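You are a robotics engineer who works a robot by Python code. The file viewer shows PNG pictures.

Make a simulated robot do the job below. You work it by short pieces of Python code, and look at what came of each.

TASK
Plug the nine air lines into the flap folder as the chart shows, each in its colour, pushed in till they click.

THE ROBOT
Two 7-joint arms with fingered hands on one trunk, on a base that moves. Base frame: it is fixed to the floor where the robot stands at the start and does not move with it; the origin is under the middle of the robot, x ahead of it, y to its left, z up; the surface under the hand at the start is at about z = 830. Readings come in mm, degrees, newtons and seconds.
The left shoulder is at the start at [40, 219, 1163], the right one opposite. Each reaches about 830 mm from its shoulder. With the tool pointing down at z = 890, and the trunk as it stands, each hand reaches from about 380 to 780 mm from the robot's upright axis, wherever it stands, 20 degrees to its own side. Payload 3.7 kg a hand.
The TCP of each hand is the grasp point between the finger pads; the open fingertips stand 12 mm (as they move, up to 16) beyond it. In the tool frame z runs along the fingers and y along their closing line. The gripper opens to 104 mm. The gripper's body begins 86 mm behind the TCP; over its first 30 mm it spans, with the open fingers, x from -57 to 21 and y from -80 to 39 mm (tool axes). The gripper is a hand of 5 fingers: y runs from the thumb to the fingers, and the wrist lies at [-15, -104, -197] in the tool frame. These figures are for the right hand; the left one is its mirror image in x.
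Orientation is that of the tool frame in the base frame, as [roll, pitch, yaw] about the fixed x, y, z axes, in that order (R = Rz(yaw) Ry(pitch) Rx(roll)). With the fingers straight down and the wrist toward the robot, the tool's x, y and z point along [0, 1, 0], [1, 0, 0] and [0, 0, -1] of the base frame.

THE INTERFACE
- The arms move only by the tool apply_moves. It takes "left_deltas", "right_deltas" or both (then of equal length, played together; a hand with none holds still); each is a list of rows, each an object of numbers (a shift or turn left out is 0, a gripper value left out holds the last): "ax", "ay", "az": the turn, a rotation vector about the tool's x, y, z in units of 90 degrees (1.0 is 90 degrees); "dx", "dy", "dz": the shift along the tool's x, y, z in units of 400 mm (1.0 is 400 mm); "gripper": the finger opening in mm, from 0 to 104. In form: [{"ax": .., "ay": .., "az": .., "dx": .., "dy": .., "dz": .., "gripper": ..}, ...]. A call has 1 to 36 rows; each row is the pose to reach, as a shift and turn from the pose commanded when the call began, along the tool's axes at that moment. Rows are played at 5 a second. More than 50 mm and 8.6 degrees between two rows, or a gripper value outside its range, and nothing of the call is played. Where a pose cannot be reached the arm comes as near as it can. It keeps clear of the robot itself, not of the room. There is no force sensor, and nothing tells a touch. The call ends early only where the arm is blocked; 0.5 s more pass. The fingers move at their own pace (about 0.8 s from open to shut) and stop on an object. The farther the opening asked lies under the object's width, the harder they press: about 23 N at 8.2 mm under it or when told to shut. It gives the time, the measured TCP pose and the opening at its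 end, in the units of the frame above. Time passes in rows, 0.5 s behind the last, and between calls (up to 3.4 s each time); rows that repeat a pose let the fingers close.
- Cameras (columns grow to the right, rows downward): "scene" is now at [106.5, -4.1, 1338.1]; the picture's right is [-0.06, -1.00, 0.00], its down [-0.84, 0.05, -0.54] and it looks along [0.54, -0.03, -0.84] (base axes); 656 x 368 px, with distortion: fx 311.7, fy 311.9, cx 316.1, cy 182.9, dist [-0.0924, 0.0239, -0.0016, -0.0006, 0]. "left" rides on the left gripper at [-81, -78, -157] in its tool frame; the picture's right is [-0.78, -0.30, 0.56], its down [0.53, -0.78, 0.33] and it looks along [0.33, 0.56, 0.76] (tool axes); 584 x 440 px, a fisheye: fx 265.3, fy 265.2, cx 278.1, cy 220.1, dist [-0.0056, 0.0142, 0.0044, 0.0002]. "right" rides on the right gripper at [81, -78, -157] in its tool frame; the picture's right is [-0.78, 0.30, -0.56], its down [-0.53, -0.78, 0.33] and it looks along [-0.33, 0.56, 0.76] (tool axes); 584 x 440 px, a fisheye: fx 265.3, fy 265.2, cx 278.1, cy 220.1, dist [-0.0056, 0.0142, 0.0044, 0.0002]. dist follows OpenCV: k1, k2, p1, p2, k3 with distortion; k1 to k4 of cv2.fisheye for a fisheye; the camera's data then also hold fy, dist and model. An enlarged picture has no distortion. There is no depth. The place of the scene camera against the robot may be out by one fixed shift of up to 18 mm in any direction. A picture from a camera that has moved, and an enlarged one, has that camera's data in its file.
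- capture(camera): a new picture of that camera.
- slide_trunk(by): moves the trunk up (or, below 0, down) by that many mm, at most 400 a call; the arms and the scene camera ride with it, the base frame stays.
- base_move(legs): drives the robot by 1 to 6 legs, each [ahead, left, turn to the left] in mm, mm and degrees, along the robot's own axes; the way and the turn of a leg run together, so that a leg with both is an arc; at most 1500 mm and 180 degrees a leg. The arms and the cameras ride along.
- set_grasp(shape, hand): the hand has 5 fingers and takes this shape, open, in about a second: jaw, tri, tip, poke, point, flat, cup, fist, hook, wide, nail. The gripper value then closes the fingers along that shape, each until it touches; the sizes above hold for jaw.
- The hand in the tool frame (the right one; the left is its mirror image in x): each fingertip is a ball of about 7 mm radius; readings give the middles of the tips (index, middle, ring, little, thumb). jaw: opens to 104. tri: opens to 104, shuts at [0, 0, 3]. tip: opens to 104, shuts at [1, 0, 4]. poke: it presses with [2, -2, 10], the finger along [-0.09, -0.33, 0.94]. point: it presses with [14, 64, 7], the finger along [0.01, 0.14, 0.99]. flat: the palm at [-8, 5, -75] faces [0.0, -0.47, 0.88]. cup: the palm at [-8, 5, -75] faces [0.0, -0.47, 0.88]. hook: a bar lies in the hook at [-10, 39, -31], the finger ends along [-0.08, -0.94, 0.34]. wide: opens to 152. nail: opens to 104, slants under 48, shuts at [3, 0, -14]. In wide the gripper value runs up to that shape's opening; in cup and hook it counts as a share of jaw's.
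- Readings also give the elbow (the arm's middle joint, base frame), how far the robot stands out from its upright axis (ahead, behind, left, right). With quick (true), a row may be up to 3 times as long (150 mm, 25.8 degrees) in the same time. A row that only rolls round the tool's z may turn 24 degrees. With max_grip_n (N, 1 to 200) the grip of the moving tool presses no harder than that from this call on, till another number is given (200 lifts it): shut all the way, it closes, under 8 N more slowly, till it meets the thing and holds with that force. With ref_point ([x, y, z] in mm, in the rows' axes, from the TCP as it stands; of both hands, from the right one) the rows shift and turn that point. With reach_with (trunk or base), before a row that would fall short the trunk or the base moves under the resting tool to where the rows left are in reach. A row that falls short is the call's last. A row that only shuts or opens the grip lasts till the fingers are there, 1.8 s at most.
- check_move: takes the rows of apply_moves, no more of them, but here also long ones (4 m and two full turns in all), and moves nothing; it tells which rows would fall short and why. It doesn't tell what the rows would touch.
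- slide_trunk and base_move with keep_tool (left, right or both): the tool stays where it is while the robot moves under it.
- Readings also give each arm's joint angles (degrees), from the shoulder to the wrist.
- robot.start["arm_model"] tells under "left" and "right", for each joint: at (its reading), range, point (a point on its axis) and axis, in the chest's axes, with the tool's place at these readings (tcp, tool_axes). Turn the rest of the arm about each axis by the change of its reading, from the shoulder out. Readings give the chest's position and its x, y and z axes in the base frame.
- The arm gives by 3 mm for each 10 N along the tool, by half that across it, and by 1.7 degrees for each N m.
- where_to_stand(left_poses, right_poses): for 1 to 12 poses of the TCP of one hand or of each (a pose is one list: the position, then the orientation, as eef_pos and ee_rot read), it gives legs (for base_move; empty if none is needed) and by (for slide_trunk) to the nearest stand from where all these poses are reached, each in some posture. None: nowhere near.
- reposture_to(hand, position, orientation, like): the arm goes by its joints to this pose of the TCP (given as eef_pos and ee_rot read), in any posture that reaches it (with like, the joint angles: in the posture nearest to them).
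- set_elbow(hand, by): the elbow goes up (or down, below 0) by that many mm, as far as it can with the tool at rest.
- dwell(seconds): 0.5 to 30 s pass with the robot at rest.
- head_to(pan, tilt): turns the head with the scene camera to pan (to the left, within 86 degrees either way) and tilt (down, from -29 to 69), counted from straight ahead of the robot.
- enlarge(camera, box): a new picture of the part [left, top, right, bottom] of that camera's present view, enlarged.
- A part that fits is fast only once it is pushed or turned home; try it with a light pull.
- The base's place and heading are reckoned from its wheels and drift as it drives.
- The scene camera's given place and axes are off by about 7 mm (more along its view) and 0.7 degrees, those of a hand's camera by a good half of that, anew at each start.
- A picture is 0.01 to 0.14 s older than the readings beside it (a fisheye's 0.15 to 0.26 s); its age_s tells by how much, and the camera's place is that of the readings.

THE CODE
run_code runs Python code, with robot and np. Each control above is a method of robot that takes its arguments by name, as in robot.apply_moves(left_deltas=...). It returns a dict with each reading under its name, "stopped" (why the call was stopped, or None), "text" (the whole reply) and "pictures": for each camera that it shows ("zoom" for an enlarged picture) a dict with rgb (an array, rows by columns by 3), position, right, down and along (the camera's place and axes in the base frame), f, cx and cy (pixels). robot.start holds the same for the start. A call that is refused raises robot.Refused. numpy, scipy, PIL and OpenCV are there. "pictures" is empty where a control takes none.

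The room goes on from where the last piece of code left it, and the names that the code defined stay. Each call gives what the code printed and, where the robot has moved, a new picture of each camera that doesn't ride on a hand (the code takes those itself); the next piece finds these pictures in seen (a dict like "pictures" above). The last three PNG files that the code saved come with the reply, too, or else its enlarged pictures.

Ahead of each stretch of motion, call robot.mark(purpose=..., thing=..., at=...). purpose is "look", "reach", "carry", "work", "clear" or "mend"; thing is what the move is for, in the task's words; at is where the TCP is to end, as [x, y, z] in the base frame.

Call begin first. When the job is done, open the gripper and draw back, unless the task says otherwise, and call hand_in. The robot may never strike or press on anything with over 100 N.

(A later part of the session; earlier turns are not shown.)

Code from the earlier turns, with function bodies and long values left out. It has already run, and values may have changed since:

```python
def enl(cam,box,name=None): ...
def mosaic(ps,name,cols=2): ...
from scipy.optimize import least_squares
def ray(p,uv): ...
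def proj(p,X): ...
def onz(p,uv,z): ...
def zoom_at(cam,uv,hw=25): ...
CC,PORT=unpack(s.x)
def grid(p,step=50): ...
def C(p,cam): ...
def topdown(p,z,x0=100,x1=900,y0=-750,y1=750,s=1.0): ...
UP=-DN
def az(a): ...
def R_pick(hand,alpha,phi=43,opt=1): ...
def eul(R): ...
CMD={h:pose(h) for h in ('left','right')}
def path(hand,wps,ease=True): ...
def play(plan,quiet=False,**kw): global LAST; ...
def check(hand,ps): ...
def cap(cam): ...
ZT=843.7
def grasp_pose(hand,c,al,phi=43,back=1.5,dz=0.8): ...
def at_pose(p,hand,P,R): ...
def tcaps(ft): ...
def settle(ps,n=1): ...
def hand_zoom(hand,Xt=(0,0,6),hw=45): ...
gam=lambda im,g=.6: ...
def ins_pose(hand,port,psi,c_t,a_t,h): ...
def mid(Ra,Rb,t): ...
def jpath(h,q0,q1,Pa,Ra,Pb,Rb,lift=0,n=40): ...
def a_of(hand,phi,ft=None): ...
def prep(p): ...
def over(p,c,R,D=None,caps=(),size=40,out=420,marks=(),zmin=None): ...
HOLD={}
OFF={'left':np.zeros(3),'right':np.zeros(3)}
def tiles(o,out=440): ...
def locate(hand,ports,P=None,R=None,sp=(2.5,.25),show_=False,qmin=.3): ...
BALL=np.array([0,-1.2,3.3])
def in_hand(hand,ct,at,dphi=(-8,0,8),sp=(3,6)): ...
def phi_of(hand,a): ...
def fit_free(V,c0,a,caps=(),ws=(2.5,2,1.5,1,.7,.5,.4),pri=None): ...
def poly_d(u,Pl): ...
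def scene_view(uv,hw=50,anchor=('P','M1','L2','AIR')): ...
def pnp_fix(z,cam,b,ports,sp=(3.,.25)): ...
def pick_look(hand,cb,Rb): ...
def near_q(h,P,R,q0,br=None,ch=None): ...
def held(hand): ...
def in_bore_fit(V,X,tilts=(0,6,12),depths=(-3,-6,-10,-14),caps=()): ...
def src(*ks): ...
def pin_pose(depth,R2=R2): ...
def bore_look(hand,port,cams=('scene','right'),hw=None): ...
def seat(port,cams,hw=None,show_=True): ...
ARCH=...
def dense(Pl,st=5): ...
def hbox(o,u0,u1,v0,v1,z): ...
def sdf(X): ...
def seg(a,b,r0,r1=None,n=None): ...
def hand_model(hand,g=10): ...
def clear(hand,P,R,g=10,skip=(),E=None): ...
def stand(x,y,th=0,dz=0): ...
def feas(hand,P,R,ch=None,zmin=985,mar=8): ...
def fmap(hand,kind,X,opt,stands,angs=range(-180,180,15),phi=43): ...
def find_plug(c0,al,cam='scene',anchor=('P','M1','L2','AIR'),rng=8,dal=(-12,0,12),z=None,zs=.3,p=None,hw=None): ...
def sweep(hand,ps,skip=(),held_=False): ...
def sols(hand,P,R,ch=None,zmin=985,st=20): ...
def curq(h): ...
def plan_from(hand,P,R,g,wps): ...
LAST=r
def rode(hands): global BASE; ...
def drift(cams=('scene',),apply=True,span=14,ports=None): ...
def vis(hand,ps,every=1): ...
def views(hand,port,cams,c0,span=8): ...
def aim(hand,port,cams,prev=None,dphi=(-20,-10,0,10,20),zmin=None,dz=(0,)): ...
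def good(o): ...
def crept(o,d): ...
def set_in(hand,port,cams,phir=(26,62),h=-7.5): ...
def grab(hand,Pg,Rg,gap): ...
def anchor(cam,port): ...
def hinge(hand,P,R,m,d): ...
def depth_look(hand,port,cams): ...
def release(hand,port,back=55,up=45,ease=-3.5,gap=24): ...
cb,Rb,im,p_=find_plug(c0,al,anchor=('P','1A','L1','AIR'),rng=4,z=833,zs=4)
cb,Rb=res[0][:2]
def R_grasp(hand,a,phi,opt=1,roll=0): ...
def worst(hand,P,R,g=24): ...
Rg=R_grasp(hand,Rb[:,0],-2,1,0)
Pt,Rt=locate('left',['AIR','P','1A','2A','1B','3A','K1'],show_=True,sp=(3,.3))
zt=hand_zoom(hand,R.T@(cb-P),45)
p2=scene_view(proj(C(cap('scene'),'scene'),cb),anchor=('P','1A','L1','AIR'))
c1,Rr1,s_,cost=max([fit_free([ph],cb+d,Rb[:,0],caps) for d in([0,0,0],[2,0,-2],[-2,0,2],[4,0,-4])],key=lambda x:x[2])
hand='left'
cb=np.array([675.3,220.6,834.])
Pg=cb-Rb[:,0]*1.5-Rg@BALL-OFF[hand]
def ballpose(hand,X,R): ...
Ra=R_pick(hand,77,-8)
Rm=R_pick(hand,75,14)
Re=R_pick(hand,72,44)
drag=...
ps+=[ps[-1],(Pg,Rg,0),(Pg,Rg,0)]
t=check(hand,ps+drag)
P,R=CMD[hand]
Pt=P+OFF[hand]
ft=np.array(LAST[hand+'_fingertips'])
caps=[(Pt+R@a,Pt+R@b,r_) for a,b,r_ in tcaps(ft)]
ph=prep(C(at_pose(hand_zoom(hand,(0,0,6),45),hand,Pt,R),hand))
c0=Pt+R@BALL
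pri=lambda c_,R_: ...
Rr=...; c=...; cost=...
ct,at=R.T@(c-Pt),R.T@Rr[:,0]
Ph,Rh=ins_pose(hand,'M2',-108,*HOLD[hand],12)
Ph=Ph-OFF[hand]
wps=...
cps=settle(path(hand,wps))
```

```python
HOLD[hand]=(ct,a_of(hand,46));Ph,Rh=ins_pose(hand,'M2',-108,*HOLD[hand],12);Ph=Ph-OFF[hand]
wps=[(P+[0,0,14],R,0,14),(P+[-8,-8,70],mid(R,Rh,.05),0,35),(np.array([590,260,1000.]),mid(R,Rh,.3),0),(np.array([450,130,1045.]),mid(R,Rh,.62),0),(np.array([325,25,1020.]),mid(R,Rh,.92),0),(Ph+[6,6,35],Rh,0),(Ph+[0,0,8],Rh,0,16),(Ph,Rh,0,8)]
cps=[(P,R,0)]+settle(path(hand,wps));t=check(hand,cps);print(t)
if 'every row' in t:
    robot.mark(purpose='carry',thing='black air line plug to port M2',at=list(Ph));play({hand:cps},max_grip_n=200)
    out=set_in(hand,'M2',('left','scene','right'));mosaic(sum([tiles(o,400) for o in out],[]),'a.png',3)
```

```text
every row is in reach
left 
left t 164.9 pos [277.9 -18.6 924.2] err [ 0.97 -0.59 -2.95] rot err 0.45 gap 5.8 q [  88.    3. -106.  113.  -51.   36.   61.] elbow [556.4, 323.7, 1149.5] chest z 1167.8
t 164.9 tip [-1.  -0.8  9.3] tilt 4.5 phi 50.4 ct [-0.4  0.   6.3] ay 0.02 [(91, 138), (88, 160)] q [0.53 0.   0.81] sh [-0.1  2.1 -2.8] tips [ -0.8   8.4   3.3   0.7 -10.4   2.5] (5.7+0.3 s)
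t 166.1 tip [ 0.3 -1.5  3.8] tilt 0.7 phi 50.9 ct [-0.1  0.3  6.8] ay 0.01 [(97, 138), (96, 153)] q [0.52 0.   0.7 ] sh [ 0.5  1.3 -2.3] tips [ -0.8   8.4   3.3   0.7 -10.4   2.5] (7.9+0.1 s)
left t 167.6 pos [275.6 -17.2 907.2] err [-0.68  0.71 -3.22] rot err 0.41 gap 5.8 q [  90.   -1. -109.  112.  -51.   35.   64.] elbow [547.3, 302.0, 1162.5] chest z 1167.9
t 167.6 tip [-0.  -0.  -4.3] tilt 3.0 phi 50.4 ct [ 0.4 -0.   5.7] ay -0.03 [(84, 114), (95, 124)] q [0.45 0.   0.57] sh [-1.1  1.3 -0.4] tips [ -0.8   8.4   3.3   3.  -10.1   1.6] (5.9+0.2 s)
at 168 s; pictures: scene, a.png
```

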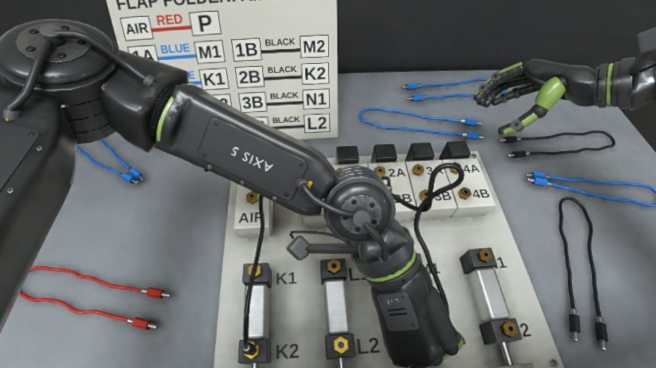

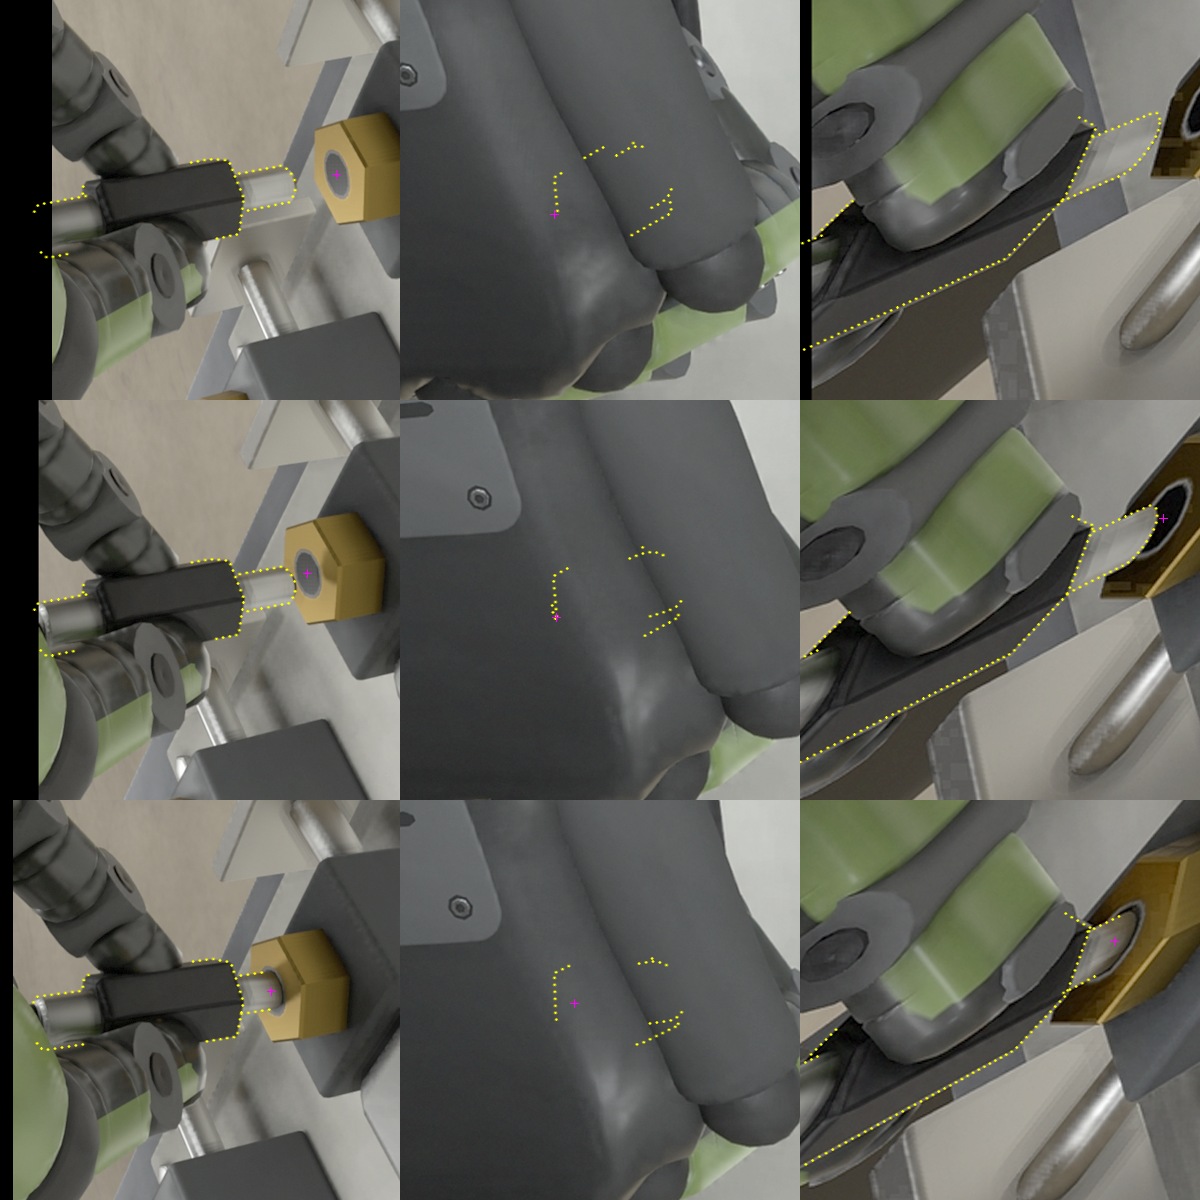

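```python
def push(hand,port,cams,deps=(-11.5,-18,-25.5),d0=-7.5,dg=0,lat=(0,0,0)):
    P,R=CMD[hand];m_=np.array(LAST[hand+'_fingertips'])[[0,4]].mean(0);ps=[]
    for i,dep in enumerate(deps):
        P2,R2=hinge(hand,P+lat,R,m_,dg*min(1,(i+1)/max(1,len(deps)-2)));ps.append((P2+[0,0,dep-d0],R2,0))
    robot.mark(purpose='work',thing=f'air line plug into port {port}',at=list(ps[-1][0]+[0,0,9]))
    play({hand:ps});return depth_look(hand,port,cams)
o=push(hand,'M2',('left','right'));mosaic(tiles(o,480),'a.png')
```

```text
left t 168.8 pos [277.3 -16.  895.3] err [1.02 1.91 2.88] rot err 0.30 gap 5.7 q [  88.   -1. -110.  110.  -52.   35.   63.] elbow [552.1, 300.3, 1151.8] chest z 1168.0
depth -11.9 axis [ 0.03 -0.02 -1.  ] [(46, 94), (73, 86)] q [0.38 0.47] tips [-1.8  7.   3.2  6.6 -8.8  1.6] along [np.float64(5.4), np.float64(-0.9)] phi 51
at 169 s; pictures: scene, a.png
```

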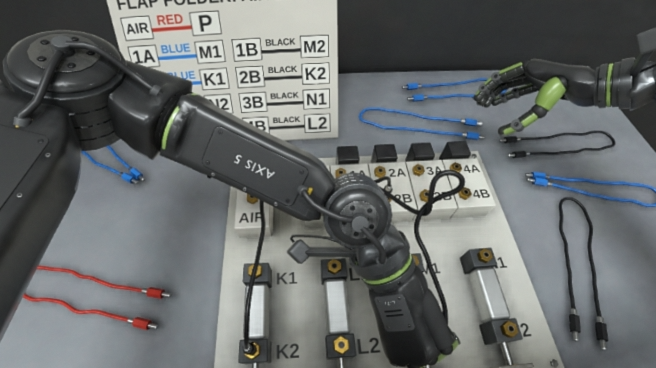

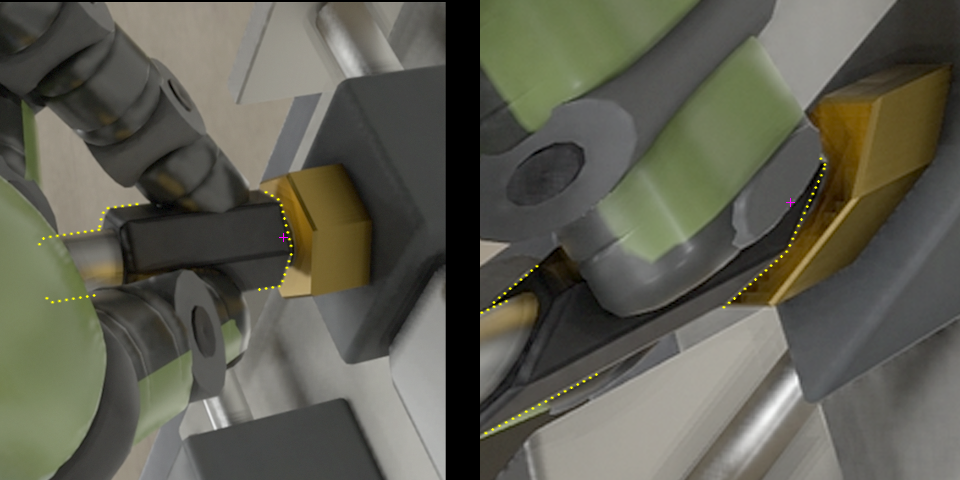

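```python
o=depth_look(hand,'M2',('left','right'));mosaic(tiles(o,480),'a.png')
```

```text
depth -11.9 axis [ 0.03 -0.02 -1.  ] [(47, 94), (73, 86)] q [0.39 0.47] tips [-1.8  7.   3.2  6.6 -8.8  1.6] along [np.float64(5.4), np.float64(-0.9)] phi 51
at 169 s; pictures: a.png
```

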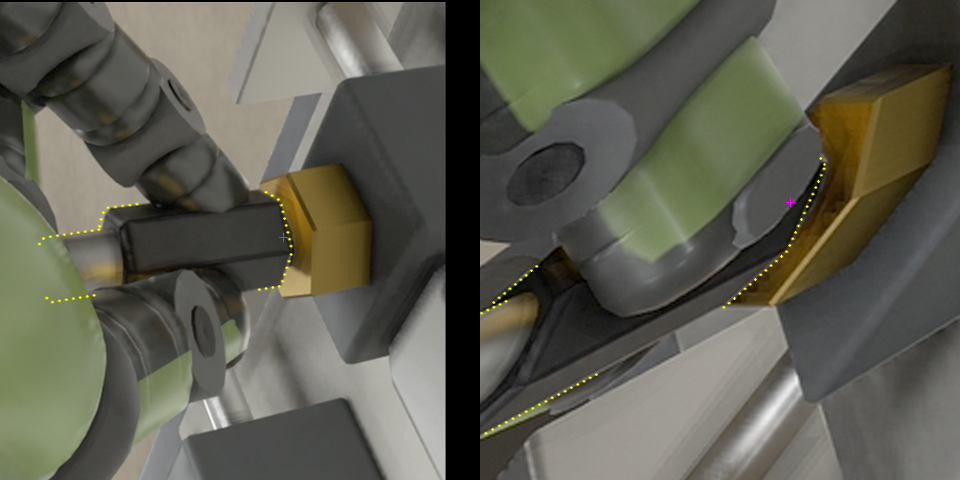

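```python
P,R=CMD[hand];play({hand:[(P-[0,0,4.5],R,0)]});o=depth_look(hand,'M2',('left','right'));mosaic(tiles(o,480),'a.png')
```

```text
left t 169.2 pos [278.4 -15.8 894.8] err [2.12 2.11 6.88] rot err 0.54 gap 5.7 q [  88.   -1. -110.  110.  -52.   34.   62.] elbow [550.3, 302.8, 1152.2] chest z 1167.3
depth -13.7 axis [ 0.04 -0.02 -1.  ] [(47, 98), (52, 63)] q [0.43 0.36] tips [-1.8  7.   3.2  6.9 -9.   2.5] along [np.float64(5.8), np.float64(0.2)] phi 51
at 169 s; pictures: scene, a.png
```

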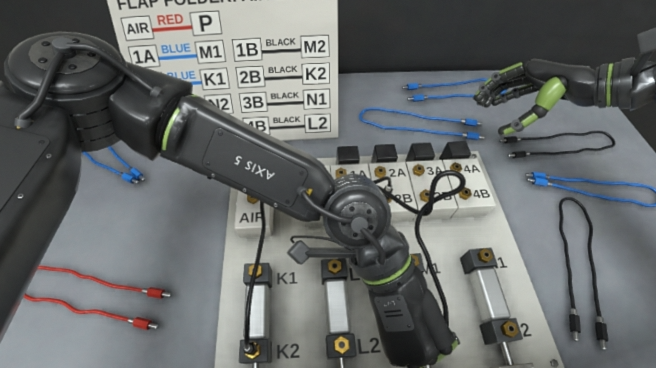

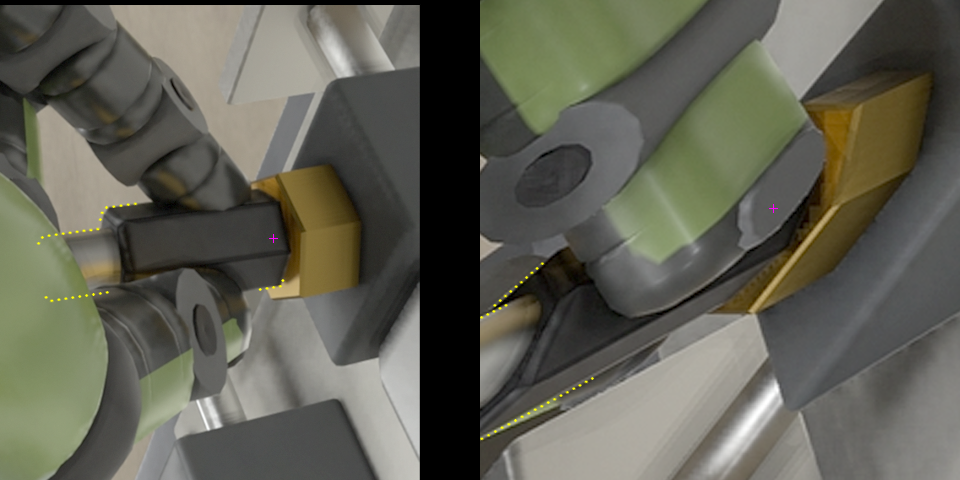

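```python
P,R=CMD[hand];play({hand:[(P+[0,0,d],R,0) for d in(7,13.5,13.5)]});o=depth_look(hand,'M2',('left','right'))
a=enl('scene',[330,130,530,368]);b=enl('right',[20,120,260,380]);mosaic(tiles(o,440)+[grid(dict(rgb=gam(a['rgb'],.7))),grid(dict(rgb=gam(b['rgb'],.7)))],'a.png')
```

```text
left t 170.0 pos [276.7 -17.7 897.5] err [ 0.42  0.21 -3.92] rot err 0.58 gap 5.9 q [  89.   -1. -110.  111.  -52.   35.   63.] elbow [549.6, 301.7, 1154.3] chest z 1167.2
depth -13.8 axis [ 0.03 -0.03 -1.  ] [(49, 89), (83, 103)] q [0.37 0.36] tips [-2.5  7.2  3.4  4.8 -9.9  2.9] along [np.float64(2.4), np.float64(-2.1)] phi 51
at 170 s; pictures: scene, a.png
```

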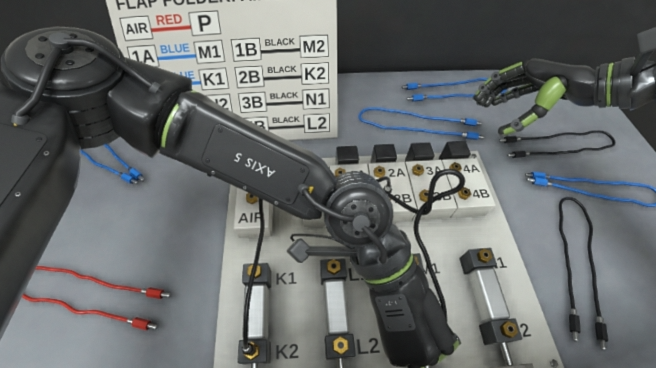

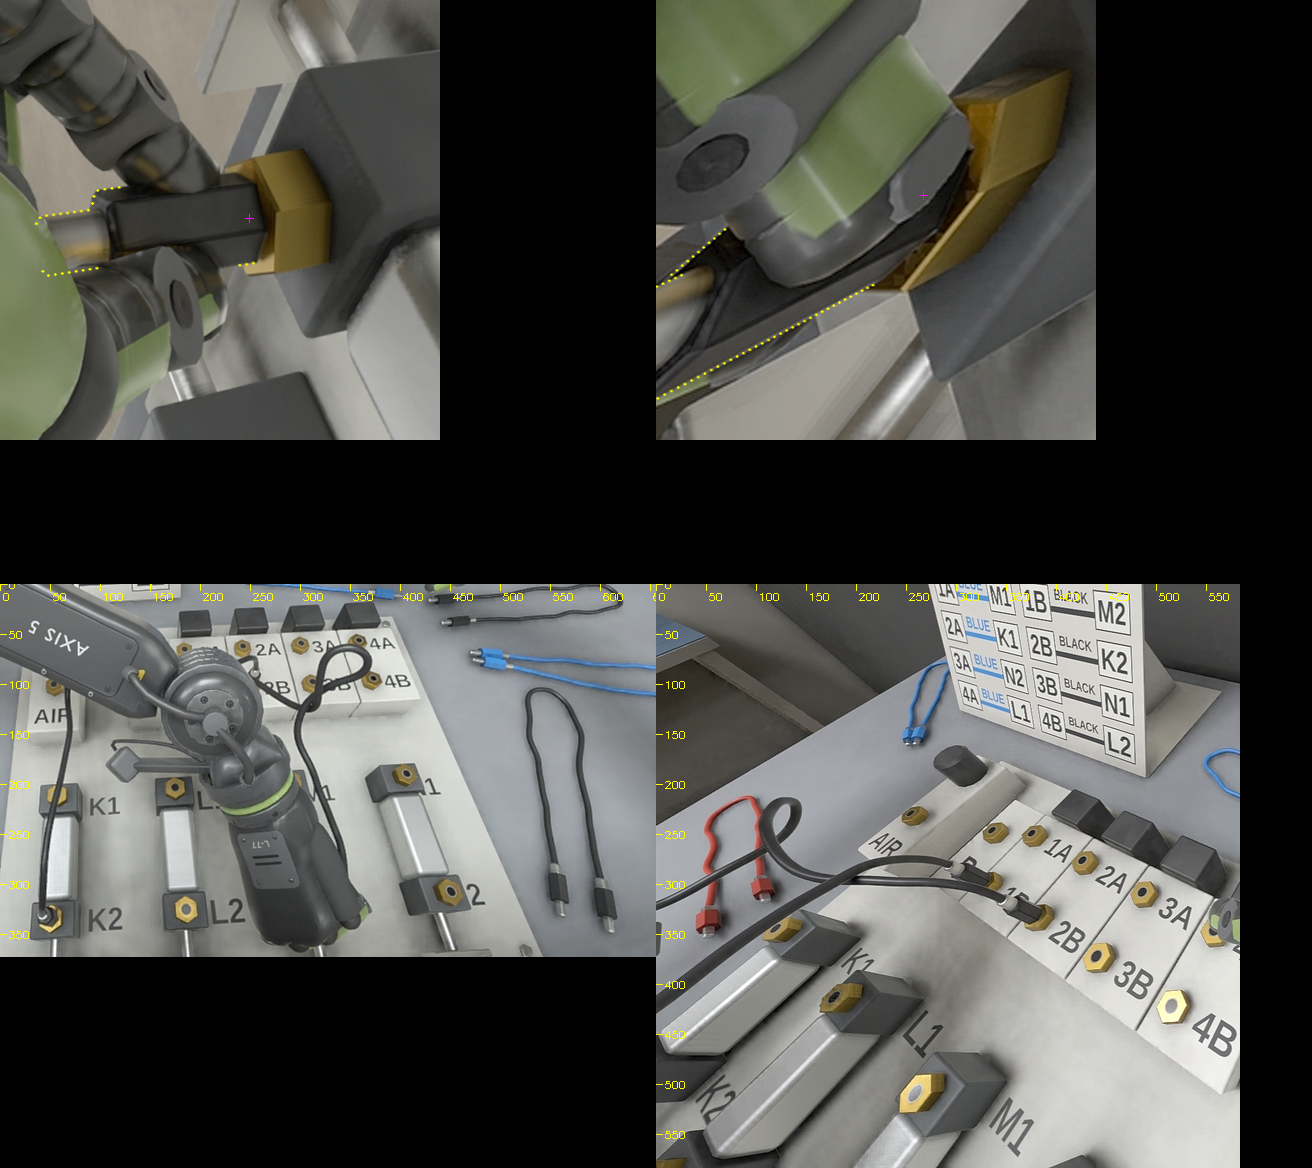

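```python
ps=release(hand,'M2',back=75,up=120,ease=-1.);print(check(hand,ps));sweep(hand,ps,skip=('1B',));play({hand:ps})
a=enl('scene',[230,100,530,368]);b=enl('right',[0,40,260,400]);l=cap('left');mosaic([grid(dict(rgb=gam(x['rgb'],.7))) for x in(a,b,l)],'a.png')
```

```text
every row is in reach
left 
hard  26 26 41 79 99 99
plugs 14 14 28 54 91 99
arch  34 34 18 32 64 99
tips  99 99 99 99 99 99
left t 172.5 pos [ 298.4   51.4 1018.2] err [ 0.6  -2.54 -2.22] rot err 0.47 gap 24.0 q [102.  16. -97. 125. -41.  44.  68.] elbow [556.0, 390.7, 1230.0] chest z 1167.4
at 172 s; pictures: scene, a.png
```

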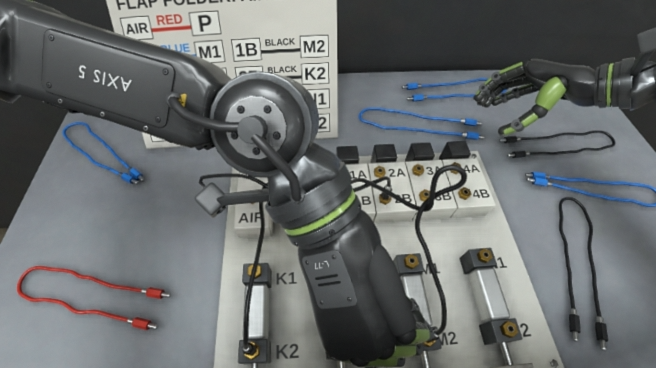

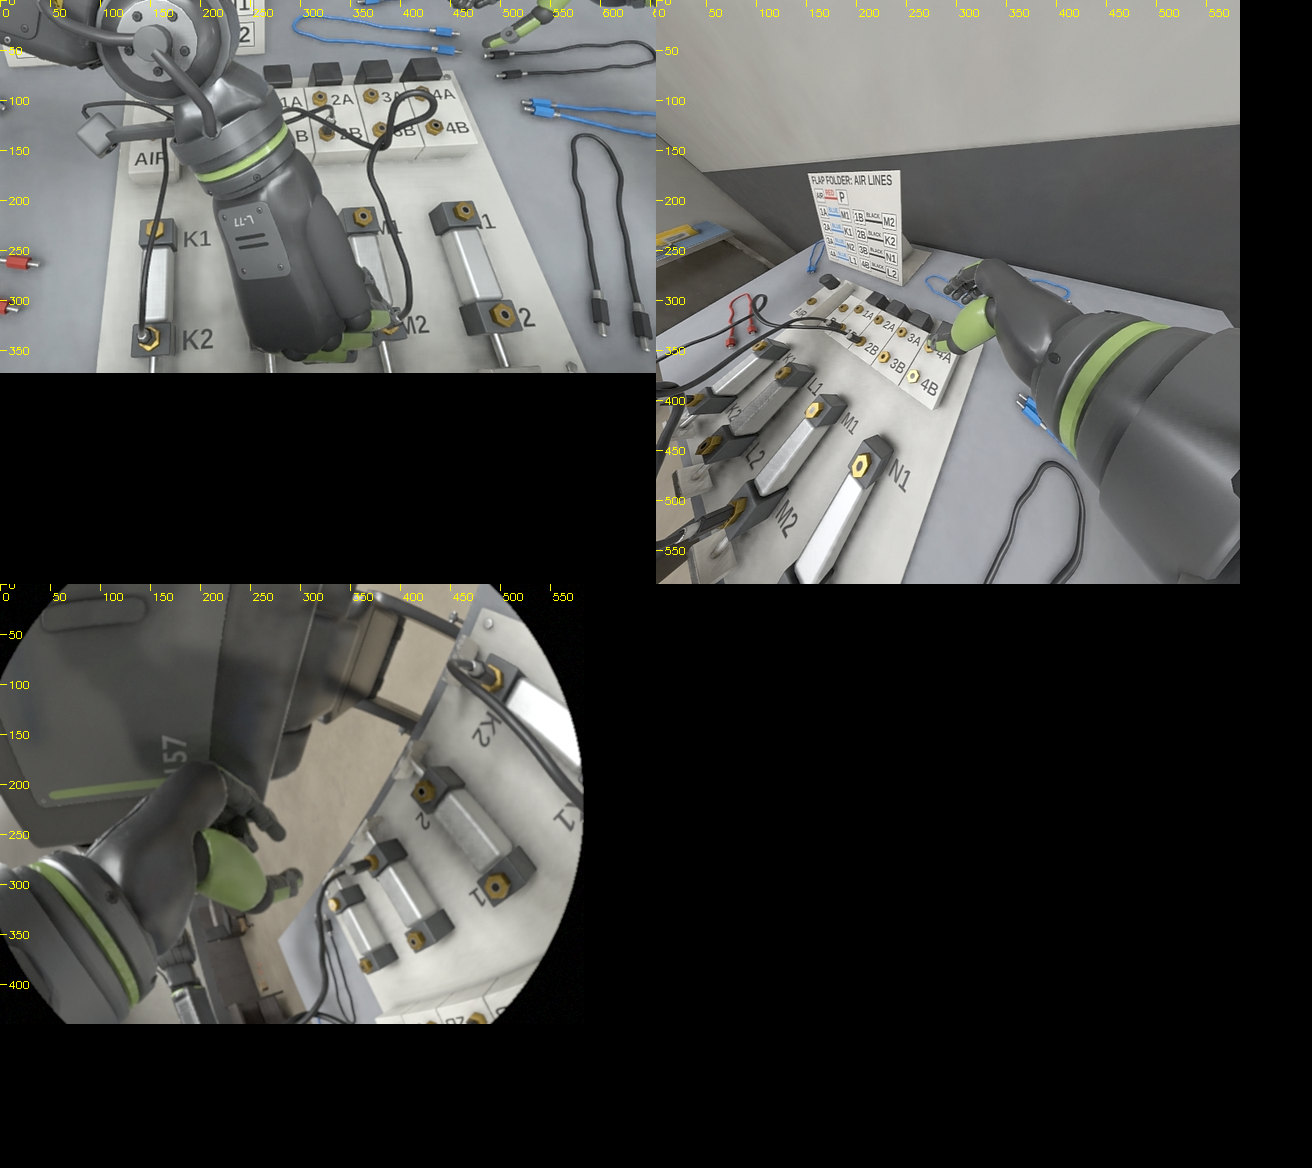

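```python
def fit_tube(A,B,p,pts,others,L=490,hs=(960,1010,1060,1110),zB=None):
    """A,B: end points of the tube (plug rears); pts: its ordered trace in view p"""
    pts=dense(np.c_[np.array(pts,float),np.zeros(len(pts))],12)[:,:2];D=np.array([ray(p,u) for u in pts]);O=p['position'];n=len(pts);t=np.linspace(0,1,n+2)[1:-1]
    upB=UP if zB is None else zB
    def cur(z_): return np.vstack([A-UP*12,A,O+D*((z_-O[2])/D[:,2])[:,None],B,B-upB*12])
    def f(z_):
        X=cur(z_);d=np.diff(X,axis=0);l=np.linalg.norm(d,axis=1)+1e-6;u=d/l[:,None];k=np.diff(u,axis=0)/np.sqrt((l[1:]+l[:-1])/2)[:,None]*14
        r=[k.ravel(),[(l[1:-1].sum()-L)/12]]
        for q,Pl in others: r.append(poly_d(np.array(Pl,float),proj(q,X))/(q['f']/200))
        return np.concatenate(r)
    s=min([least_squares(f,A[2]*(1-t)+B[2]*t+(h-920)*np.sin(np.pi*t)**.6,loss='soft_l1',max_nfev=40) for h in hs],key=lambda s:s.cost);X=cur(s.x)
    print('cost %.1f length %.0f'%(s.cost,np.linalg.norm(np.diff(X[1:-1],axis=0),axis=1).sum()));print(dense(X,35).round().astype(int).tolist());return X
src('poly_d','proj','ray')
pa=prep(C(a,'scene'));pb=prep(C(b,'right'));pl=C(l,'left')
T=fit_tube(PORT['1B']+[0,0,36],PORT['M2']+[0,0,36],pa,[(272,125),(288,112),(310,118),(340,138),(372,147),(395,135),(420,118),(434,105),(425,92),(405,95),(388,118),(378,150),(371,175),(382,210),(400,255),(410,295),(405,315)],
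  [(pb,np.array([(825,324),(800,318),(775,325),(745,345),(715,378),(685,405),(660,425)])-[656,0]),(pl,np.array([(335,875),(322,895),(320,930),(322,965),(315,1000),(300,1018)])-[0,584])])
ARCH['1B']=T;mosaic([np.zeros((8,8,3),np.uint8)],'a.png',1)
```

```text
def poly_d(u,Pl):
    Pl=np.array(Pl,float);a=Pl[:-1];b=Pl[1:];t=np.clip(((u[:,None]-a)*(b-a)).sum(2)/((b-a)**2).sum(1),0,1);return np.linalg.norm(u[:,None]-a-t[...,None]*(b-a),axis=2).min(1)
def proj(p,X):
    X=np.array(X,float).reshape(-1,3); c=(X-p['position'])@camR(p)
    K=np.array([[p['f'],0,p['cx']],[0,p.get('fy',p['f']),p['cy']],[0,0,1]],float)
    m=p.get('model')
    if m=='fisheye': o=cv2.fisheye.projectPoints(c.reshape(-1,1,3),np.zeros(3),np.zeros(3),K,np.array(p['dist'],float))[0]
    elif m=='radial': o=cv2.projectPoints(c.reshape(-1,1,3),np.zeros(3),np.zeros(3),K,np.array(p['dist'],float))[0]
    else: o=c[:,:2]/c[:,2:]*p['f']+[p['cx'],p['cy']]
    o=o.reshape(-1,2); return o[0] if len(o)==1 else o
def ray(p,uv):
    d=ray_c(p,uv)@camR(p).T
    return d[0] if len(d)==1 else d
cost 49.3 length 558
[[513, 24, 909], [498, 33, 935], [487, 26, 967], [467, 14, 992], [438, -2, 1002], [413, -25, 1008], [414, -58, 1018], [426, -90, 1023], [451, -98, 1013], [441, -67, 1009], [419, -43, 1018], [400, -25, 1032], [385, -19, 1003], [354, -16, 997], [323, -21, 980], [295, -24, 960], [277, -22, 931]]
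at 172 s; pictures: a.png
```

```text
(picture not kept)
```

```python
b=cap('scene');z=zoom_at('scene',(122,168),50);p_=prep(pnp_fix(z,'scene',b,('P','1A','2A','K1','3B','N1')))
s=C(b,'scene');cs=onz(s,np.array([[126.,177.5],[136,174.5]]),ZT);print(cs)
c1,R1_,im1,_=find_plug(cs[0],-140,p=p_,rng=4,dal=(-15,0,15));c2,R2_,im2,_=find_plug(cs[1],-160,p=p_,rng=4,dal=(-15,0,15))
td=topdown(s,826,x0=560,x1=900,y0=280,y1=660,s=.7)
mosaic([im1,im2,td],'a.png',3)
```

```text
scene tied to ['2A', 'K1', '3B', 'N1'] [-0.43 -0.03 -0.29 -0.01 -0.05  0.03]
[[706.16 424.2  830.14]
 [708.17 403.61 830.14]]
plug [703.5 420.  830.1] az -131.1 pitch -0.4 [(74, 93)]
plug [710.3 403.9 830.1] az -142.4 pitch -0.3 [(74, 92)]
at 172 s; pictures: a.png
```

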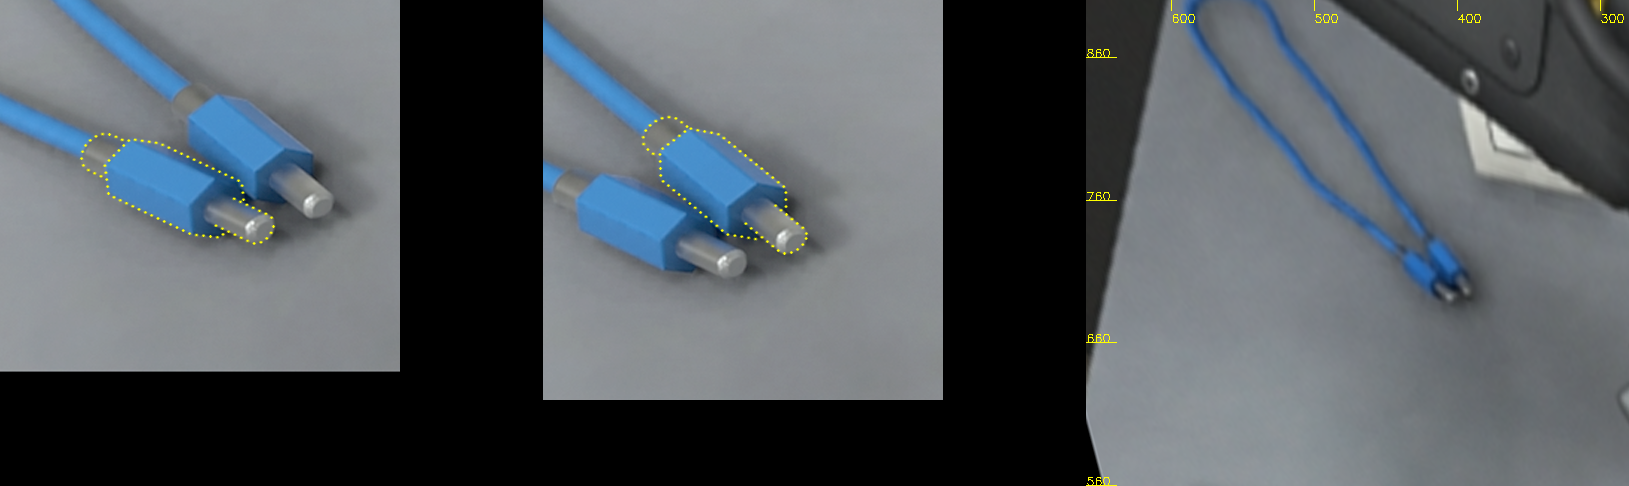

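```python
def transit(hand,Pb,Rb_,qlike,g,pre=(),lift=0):
    P,R=(pre[-1][0],pre[-1][1]) if pre else CMD[hand];qa=near_q(hand,P,R,curq(hand));qb=near_q(hand,Pb,Rb_,np.array(qlike,float));print('q',qa.round(),'->',qb.round())
    return list(pre)+[(p,r,g) for p,r,_ in jpath(hand,qa,qb,P,R,np.array(Pb,float),Rb_,lift=lift)]
hand='left';cb,Rb=c1,R1_;al=-131;Pg,Rg=grasp_pose(hand,cb,al,41,back=1.,dz=.4);Pg=Pg-OFF[hand];Pb_=Pg-az(al)*44
sols(hand,Pb_+[0,0,24],Rg)
wps=transit(hand,Pb_+[0,0,60],Rg,[85,60,-120,45,0,45,130],20,lift=45)+[(Pb_+[0,0,22],Rg,20,20)]
ps=settle(path(hand,wps));print(len(ps),check(hand,ps));sweep(hand,ps);vis(hand,ps,4);mosaic([np.zeros((8,8,3),np.uint8)],'a.png',1)
```

```text
[  48.   27.   31.   40.   45. -108.  -44.] [490. 492. 997.]
   [  46.   33.   14.   40.   64. -102.  -40.] [478. 519. 999.]
   [ 45.  40.  -5.  40.  83. -96. -38.] [ 469.  545. 1009.]
   [ 47.  46. -25.  40. 102. -89. -39.] [ 465.  567. 1028.]
   [ 53.  51. -49.  40. 121. -82. -41.] [ 466.  583. 1053.]
   [ 63.  54. -75.  40. 141. -77. -46.] [ 472.  590. 1081.]
   [  79.   19.  116.   40.  -61. -104.  -77.] [ 549.  443. 1103.]
   [ 84.  22. 133.  40. -80. -97. -79.] [ 550.  459. 1128.]
   [  48.   27.   31.   40. -135.  108.  136.] [490. 492. 997.]
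   [  46.   33.   14.   40. -116.  102.  140.] [478. 519. 999.]
   [ 45.  40.  -5.  40. -97.  96. 142.] [ 469.  545. 1009.]
   [ 47.  46. -25.  40. -78.  89. 141.] [ 465.  567. 1028.]
   [ 53.  51. -49.  40. -59.  82. 139.] [ 466.  583. 1053.]
   [ 63.  54. -75.  40. -39.  77. 134.] [ 472.  590. 1081.]
   [ 79.  19. 116.  40. 119. 104. 103.] [ 549.  443. 1103.]
   [  74.   54. -103.   40.  -19.   73.  128.] [ 482.  589. 1109.]
   [ 84.  22. 133.  40. 100.  97. 101.] [ 550.  459. 1128.]
   [  83.   51. -130.   40.    2.   72.  120.] [ 496.  577. 1133.]
q [100.  16. -96. 125. -42.  46.  68.] -> [  86.   56. -120.   46.  -10.   72.  128.]
25 every row is in reach
left 
hard  99 99 99 99 99 99 99 99 99 96 84 76 70 73 71 72 56 42 32 28 51 67 55 36 36
plugs 99 99 99 99 99 99 99 99 99 99 99 99 99 99 99 99 99 99 99 99 99 99 99 99 99
arch  65 63 62 56 45 27 17 20 25 33 48 68 90 99 99 99 99 99 99 99 99 99 99 99 99
tips  55 49 52 45 42 23 5 5 10 25 44 65 89 99 99 99 99 99 99 99 99 99 99 99 99
[ 324.   49. 1022.] rear az -53 el 86 wrist [ 454.  130. 1186.] cam [ 436.  188. 1097.]
[ 432.   53. 1023.] rear az -37 el 69 wrist [ 554.  150. 1184.] cam [ 495.  210. 1116.]
[ 535.   94. 1011.] rear az -19 el 52 wrist [ 649.  210. 1165.] cam [ 556.  247. 1126.]
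[625. 170. 983.] rear az -1 el 36 wrist [ 723.  307. 1130.] cam [ 616.  305. 1121.]
[694. 278. 944.] rear az 20 el 22 wrist [ 764.  437. 1084.] cam [ 669.  389. 1100.]
[732. 415. 901.] rear az 43 el 12 wrist [ 759.  588. 1040.] cam [ 702.  503. 1070.]
[736. 454. 854.] rear az 50 el 10 wrist [750. 629. 993.] cam [ 705.  537. 1025.]
at 172 s; pictures: scene, a.png
```

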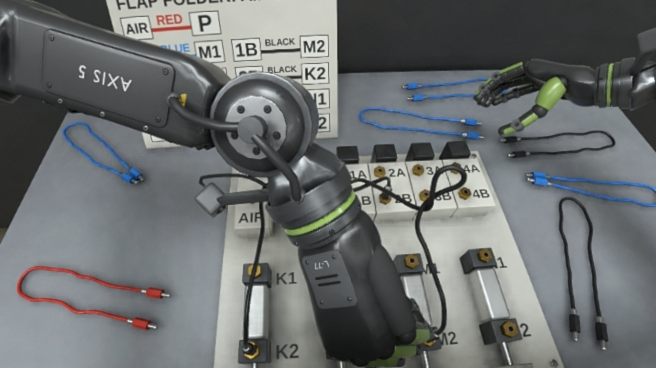

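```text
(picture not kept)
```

```python
from scipy.interpolate import CubicSpline
def course(hand,pts,Rb_,qlike,g,start=None,q0=None,n=40,warp=1.):
    """smooth course through pts while the hand turns as on a joint-space line"""
    P,R=start or CMD[hand];pts=np.array([P]+[np.array(p,float) for p in pts])
    qa=near_q(hand,P,R,curq(hand) if q0 is None else np.array(q0,float));qb=near_q(hand,pts[-1],Rb_,np.array(qlike,float));print('q',qa.round(),'->',qb.round())
    s=np.r_[0,np.cumsum(np.linalg.norm(np.diff(pts,axis=0),axis=1))];cs=CubicSpline(s/s[-1],pts,bc_type='natural');J=jpath(hand,qa,qb,P,R,pts[-1],Rb_,n=n)
    return [(cs(((i+1)/n)**warp),J[i][1],g) for i in range(n)]
def blank(): mosaic([np.zeros((8,8,3),np.uint8)],'a.png',1)
wps=course(hand,[(450,200,1040),(620,370,985),Pb_+[0,0,55]],Rg,[85,60,-120,45,0,65,130],20)+[(Pb_+[0,0,22],Rg,20,18)]
ps=settle(path(hand,wps));t=check(hand,ps);print(len(ps),t);sweep(hand,ps)
if 'every row' in t:
    robot.mark(purpose='reach',thing='blue air line plug for 1A',at=list(Pg));play({hand:ps})
    c,Rr,cost,im=pick_look(hand,cb,Rb);c_,Rr_,cost,im2=pick_look(hand,c2,R2_);mosaic([im,im2],'a.png')
```

```text
q [100.  16. -96. 125. -42.  46.  68.] -> [  85.   56. -119.   45.  -10.   72.  127.]
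25 every row is in reach
left 
hard  99 99 99 99 99 99 99 99 99 99 99 99 99 99 99 99 99 99 97 84 80 66 53 36 36
plugs 99 99 99 99 99 99 99 99 99 99 99 99 99 99 99 99 99 99 99 99 99 99 99 99 99
arch  88 99 87 74 67 68 74 84 90 98 99 99 99 99 99 99 99 99 99 99 99 99 99 99 99
tips  79 95 89 71 58 53 56 65 73 82 95 99 99 99 99 99 99 99 99 99 99 99 99 99 99
left t 178.4 pos [736.7 456.1 854.9] err [0.45 2.11 1.08] rot err 0.68 gap 18.8 q [  82.   54. -121.   43.   -6.   70.  123.] elbow [488.8, 591.8, 1131.2] chest z 1168.8
plug seen [706.02 421.69 829.96] [   0.33    1.49 -130.29] [(165, 204)] moved [ 2.52  1.71 -0.17]
plug seen [712.67 405.75 829.94] [  59.77    0.64 -141.63] [(151, 201)] moved [ 2.4   1.81 -0.21]
at 178 s; pictures: scene, a.png
```

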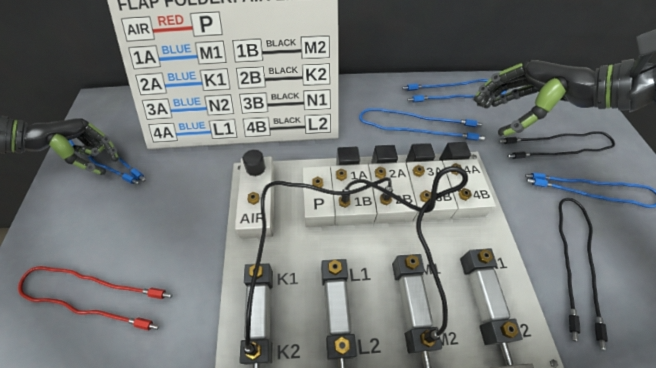

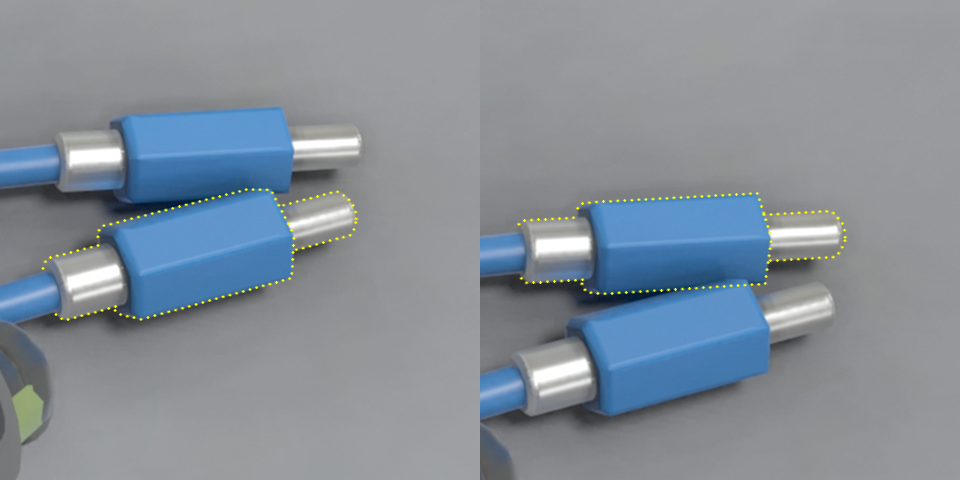

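```python
cb,Rb=c.copy(),Rr;cb[2]=ZT;al=eul(Rb)[2];Pg,Rg=grasp_pose(hand,cb,al,41,back=1.,dz=.3);Pg=Pg-OFF[hand];yv=az(al+90);Ps=Pg-az(al)*44-yv*4+[0,0,1]
ps=settle(path(hand,[(Ps+[0,0,6],Rg,20,12),(Ps,Rg,20,6),(Pg-az(al)*24+yv*1+[0,0,1],Rg,20,11),(Pg+[0,0,.5],Rg,20,9)]))
play({hand:ps});c,Rr,cost,im=pick_look(hand,cb,Rb);z=zoom_at('scene',(126,170),40);mosaic([im,z['rgb']],'a.png')
```

```text
left t 180.2 pos [708.8 423.3 832.3] err [-1.08  0.78  0.07] rot err 0.59 gap 18.8 q [  82.   58. -121.   58.   -8.   59.  124.] elbow [473.1, 607.7, 1132.3] chest z 1168.8
plug seen [703.84 420.58 829.65] [   0.7     1.95 -130.56] [(158, 217)] moved [-2.18 -1.11 -0.49]
at 180 s; pictures: scene, a.png
```

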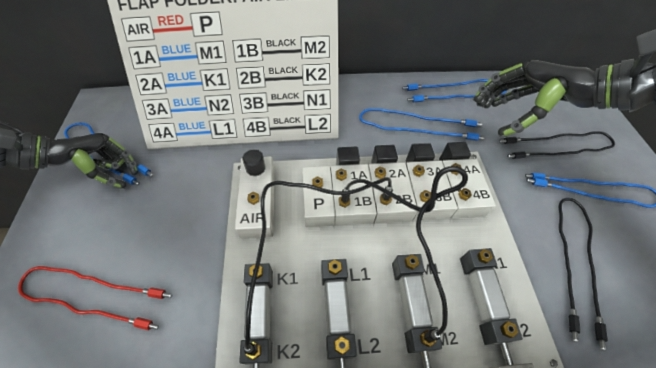

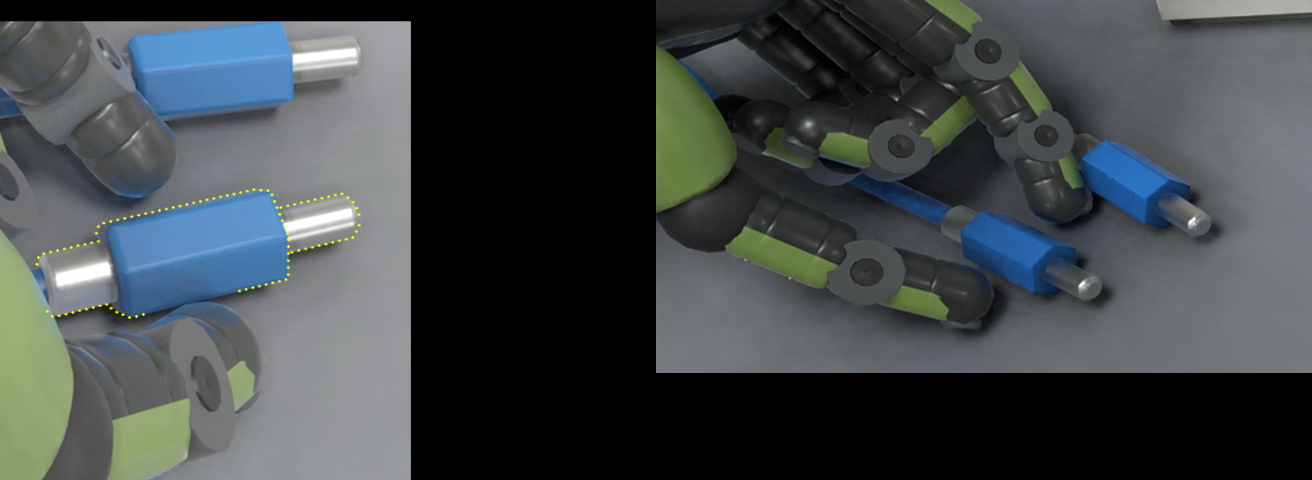

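```python
def plan_carry(hand,Pg,Rg,port,psi,via,qlike,phi_exp,back=1.,lift=42,app=(9,16,12),q0=None,ct=None):
    a0=a_of(hand,phi_exp);HOLD[hand]=(BALL+a0*back if ct is None else ct,a0)
    Ph,Rh=ins_pose(hand,port,psi,*HOLD[hand],12);Ph=Ph-OFF[hand];Pl=Pg+[0,0,lift]
    wps=[(Pg+[0,0,12],Rg,0,12),(Pl,Rg,0,30)]+course(hand,list(via)+[Ph+app],Rh,qlike,0,start=(Pl,Rg),q0=q0)+[(Ph,Rh,0,9)]
    cps=settle(plan_from(hand,Pg,Rg,0,wps));t=check(hand,cps[::2]+cps[-1:] if len(cps)>36 else cps);print(len(cps),t);sweep(hand,cps,held_=True)
    return cps,'every row' in t
cb=np.array([703.8,420.6,ZT]);Pg,Rg=grasp_pose(hand,cb,-130.5,41,back=1.,dz=.3);Pg=Pg-OFF[hand]
cps,ok=plan_carry(hand,Pg,Rg,'1A',-105,[(660,320,935),(615,170,965)],[90,10,-110,60,-25,85,10],38,app=(7,18,14));vis(hand,cps,4)
for cam in('scene','right'): anchor(cam,'1A')
blank()
```

```text
q [  87.   62. -119.   63.  -14.   59.  130.] -> [  90.   14. -110.   65.  -19.   79.   10.]
27 every row is in reach
left 
hard  26 56 57 53 62 73 85 97 99 99 93 82 74 67 60 54 51 49 48 52 61 63 56 51 44 38 38
plugs 99 99 99 99 99 99 99 99 99 99 99 99 99 99 99 99 99 99 99 99 84 67 51 42 35 29 29
arch  99 99 99 99 99 99 99 99 99 99 99 99 99 99 85 72 59 46 37 31 29 29 31 31 30 29 29
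tips  99 99 99 99 99 99 99 99 99 99 99 99 99 99 97 86 77 71 69 70 73 64 51 44 40 37 37
[708. 421. 844.] rear az 50 el -3 wrist [720. 596. 983.] cam [ 676.  504. 1015.]
[684. 375. 905.] rear az 31 el 7 wrist [ 721.  544. 1047.] cam [ 643.  472. 1067.]
[656. 308. 940.] rear az 8 el 22 wrist [ 719.  465. 1086.] cam [ 616.  435. 1080.]
[632. 233. 961.] rear az -13 el 40 wrist [ 716.  379. 1109.] cam [ 616.  390. 1072.]
[611. 155. 964.] rear az -32 el 59 wrist [ 714.  290. 1110.] cam [ 639.  329. 1043.]
[588.  78. 951.] rear az -50 el 78 wrist [ 713.  201. 1090.] cam [674. 244. 999.]
[570.  22. 931.] rear az 105 el 90 wrist [ 709.  136. 1064.] cam [690. 169. 963.]
scene 1A 0.93 [-0.1 -0.1  0. ]
right 1A 0.93 [-2.4  0.7 -0.2]
at 180 s; pictures: scene, a.png
```

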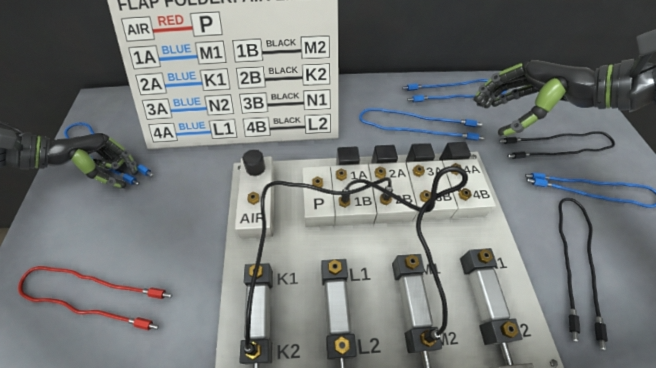

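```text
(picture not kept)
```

```python
play({hand:[(Pg,Rg,20),(Pg,Rg,0),(Pg,Rg,0)]},max_grip_n=200);ft=np.array(LAST[hand+'_fingertips']);print(ft[[0,4]])
if ok and ft[0][1]-ft[4][1]>16.3 and abs(ft[0][0]-ft[4][0])<4.5:
    robot.mark(purpose='carry',thing='blue air line plug to port 1A',at=list(cps[-1][0]));play({hand:cps})
    out=set_in(hand,'1A',('left','right'),phir=(22,62));mosaic(sum([tiles(o,400) for o in out],[]),'a.png',2)
else: mosaic([in_hand(hand,*HOLD[hand])[2]],'a.png',1)
```

```text
left t 181.9 pos [708.  424.  832.1] err [0.33 2.57 0.37] rot err 0.60 gap 10.6 q [  82.   59. -121.   59.   -8.   58.  124.] elbow [472.1, 611.5, 1135.2] chest z 1168.8
[[ -0.4  10.9   2.4]
 [ -1.3 -12.    3.4]]
left t 188.3 pos [568.7  15.4 922.9] err [ 1.39  0.33 -2.39] rot err 0.46 gap 11.3 q [ 79.  14. -93.  64. -36.  81.  19.] elbow [557.3, 382.4, 1107.3] chest z 1168.4
t 188.3 tip [-4.1 -3.2 11. ] tilt 3.5 phi 41.5 ct [1.6 0.9 6.4] ay 0.01 [(73, 143), (95, 107)] q [0.62 0.92] sh [-0.5  1.  -1.4] tips [ -0.4  10.9   2.4   0.4 -10.9   1.8] (4.2+0.4 s)
t 189.6 tip [-0.1  0.5  4. ] tilt 0.4 phi 41.5 ct [1.5 0.6 6. ] ay 0.02 [(73, 138), (89, 102)] q [0.54 0.8 ] sh [-0.8  1.2 -1. ] tips [ -0.4  10.9   2.4   0.4 -10.9   1.8] (4.1+0.1 s)
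left t 191.3 pos [571.5  16.7 906.9] err [0.79 0.55 0.24] rot err 0.38 gap 11.3 q [ 79.  12. -94.  62. -38.  82.  20.] elbow [557.2, 369.9, 1108.9] chest z 1168.5
t 191.3 tip [-0.3 -0.1 -4.4] tilt 1.2 phi 42.3 ct [2.1 0.5 4.7] ay -0.00 [(44, 124), (62, 81)] q [0.29 0.67] sh [-1.7  1.   0.7] tips [ -0.4  10.9   2.4   0.7 -12.1   1.4] (3.8+0.2 s)
at 191 s; pictures: scene, a.png
```

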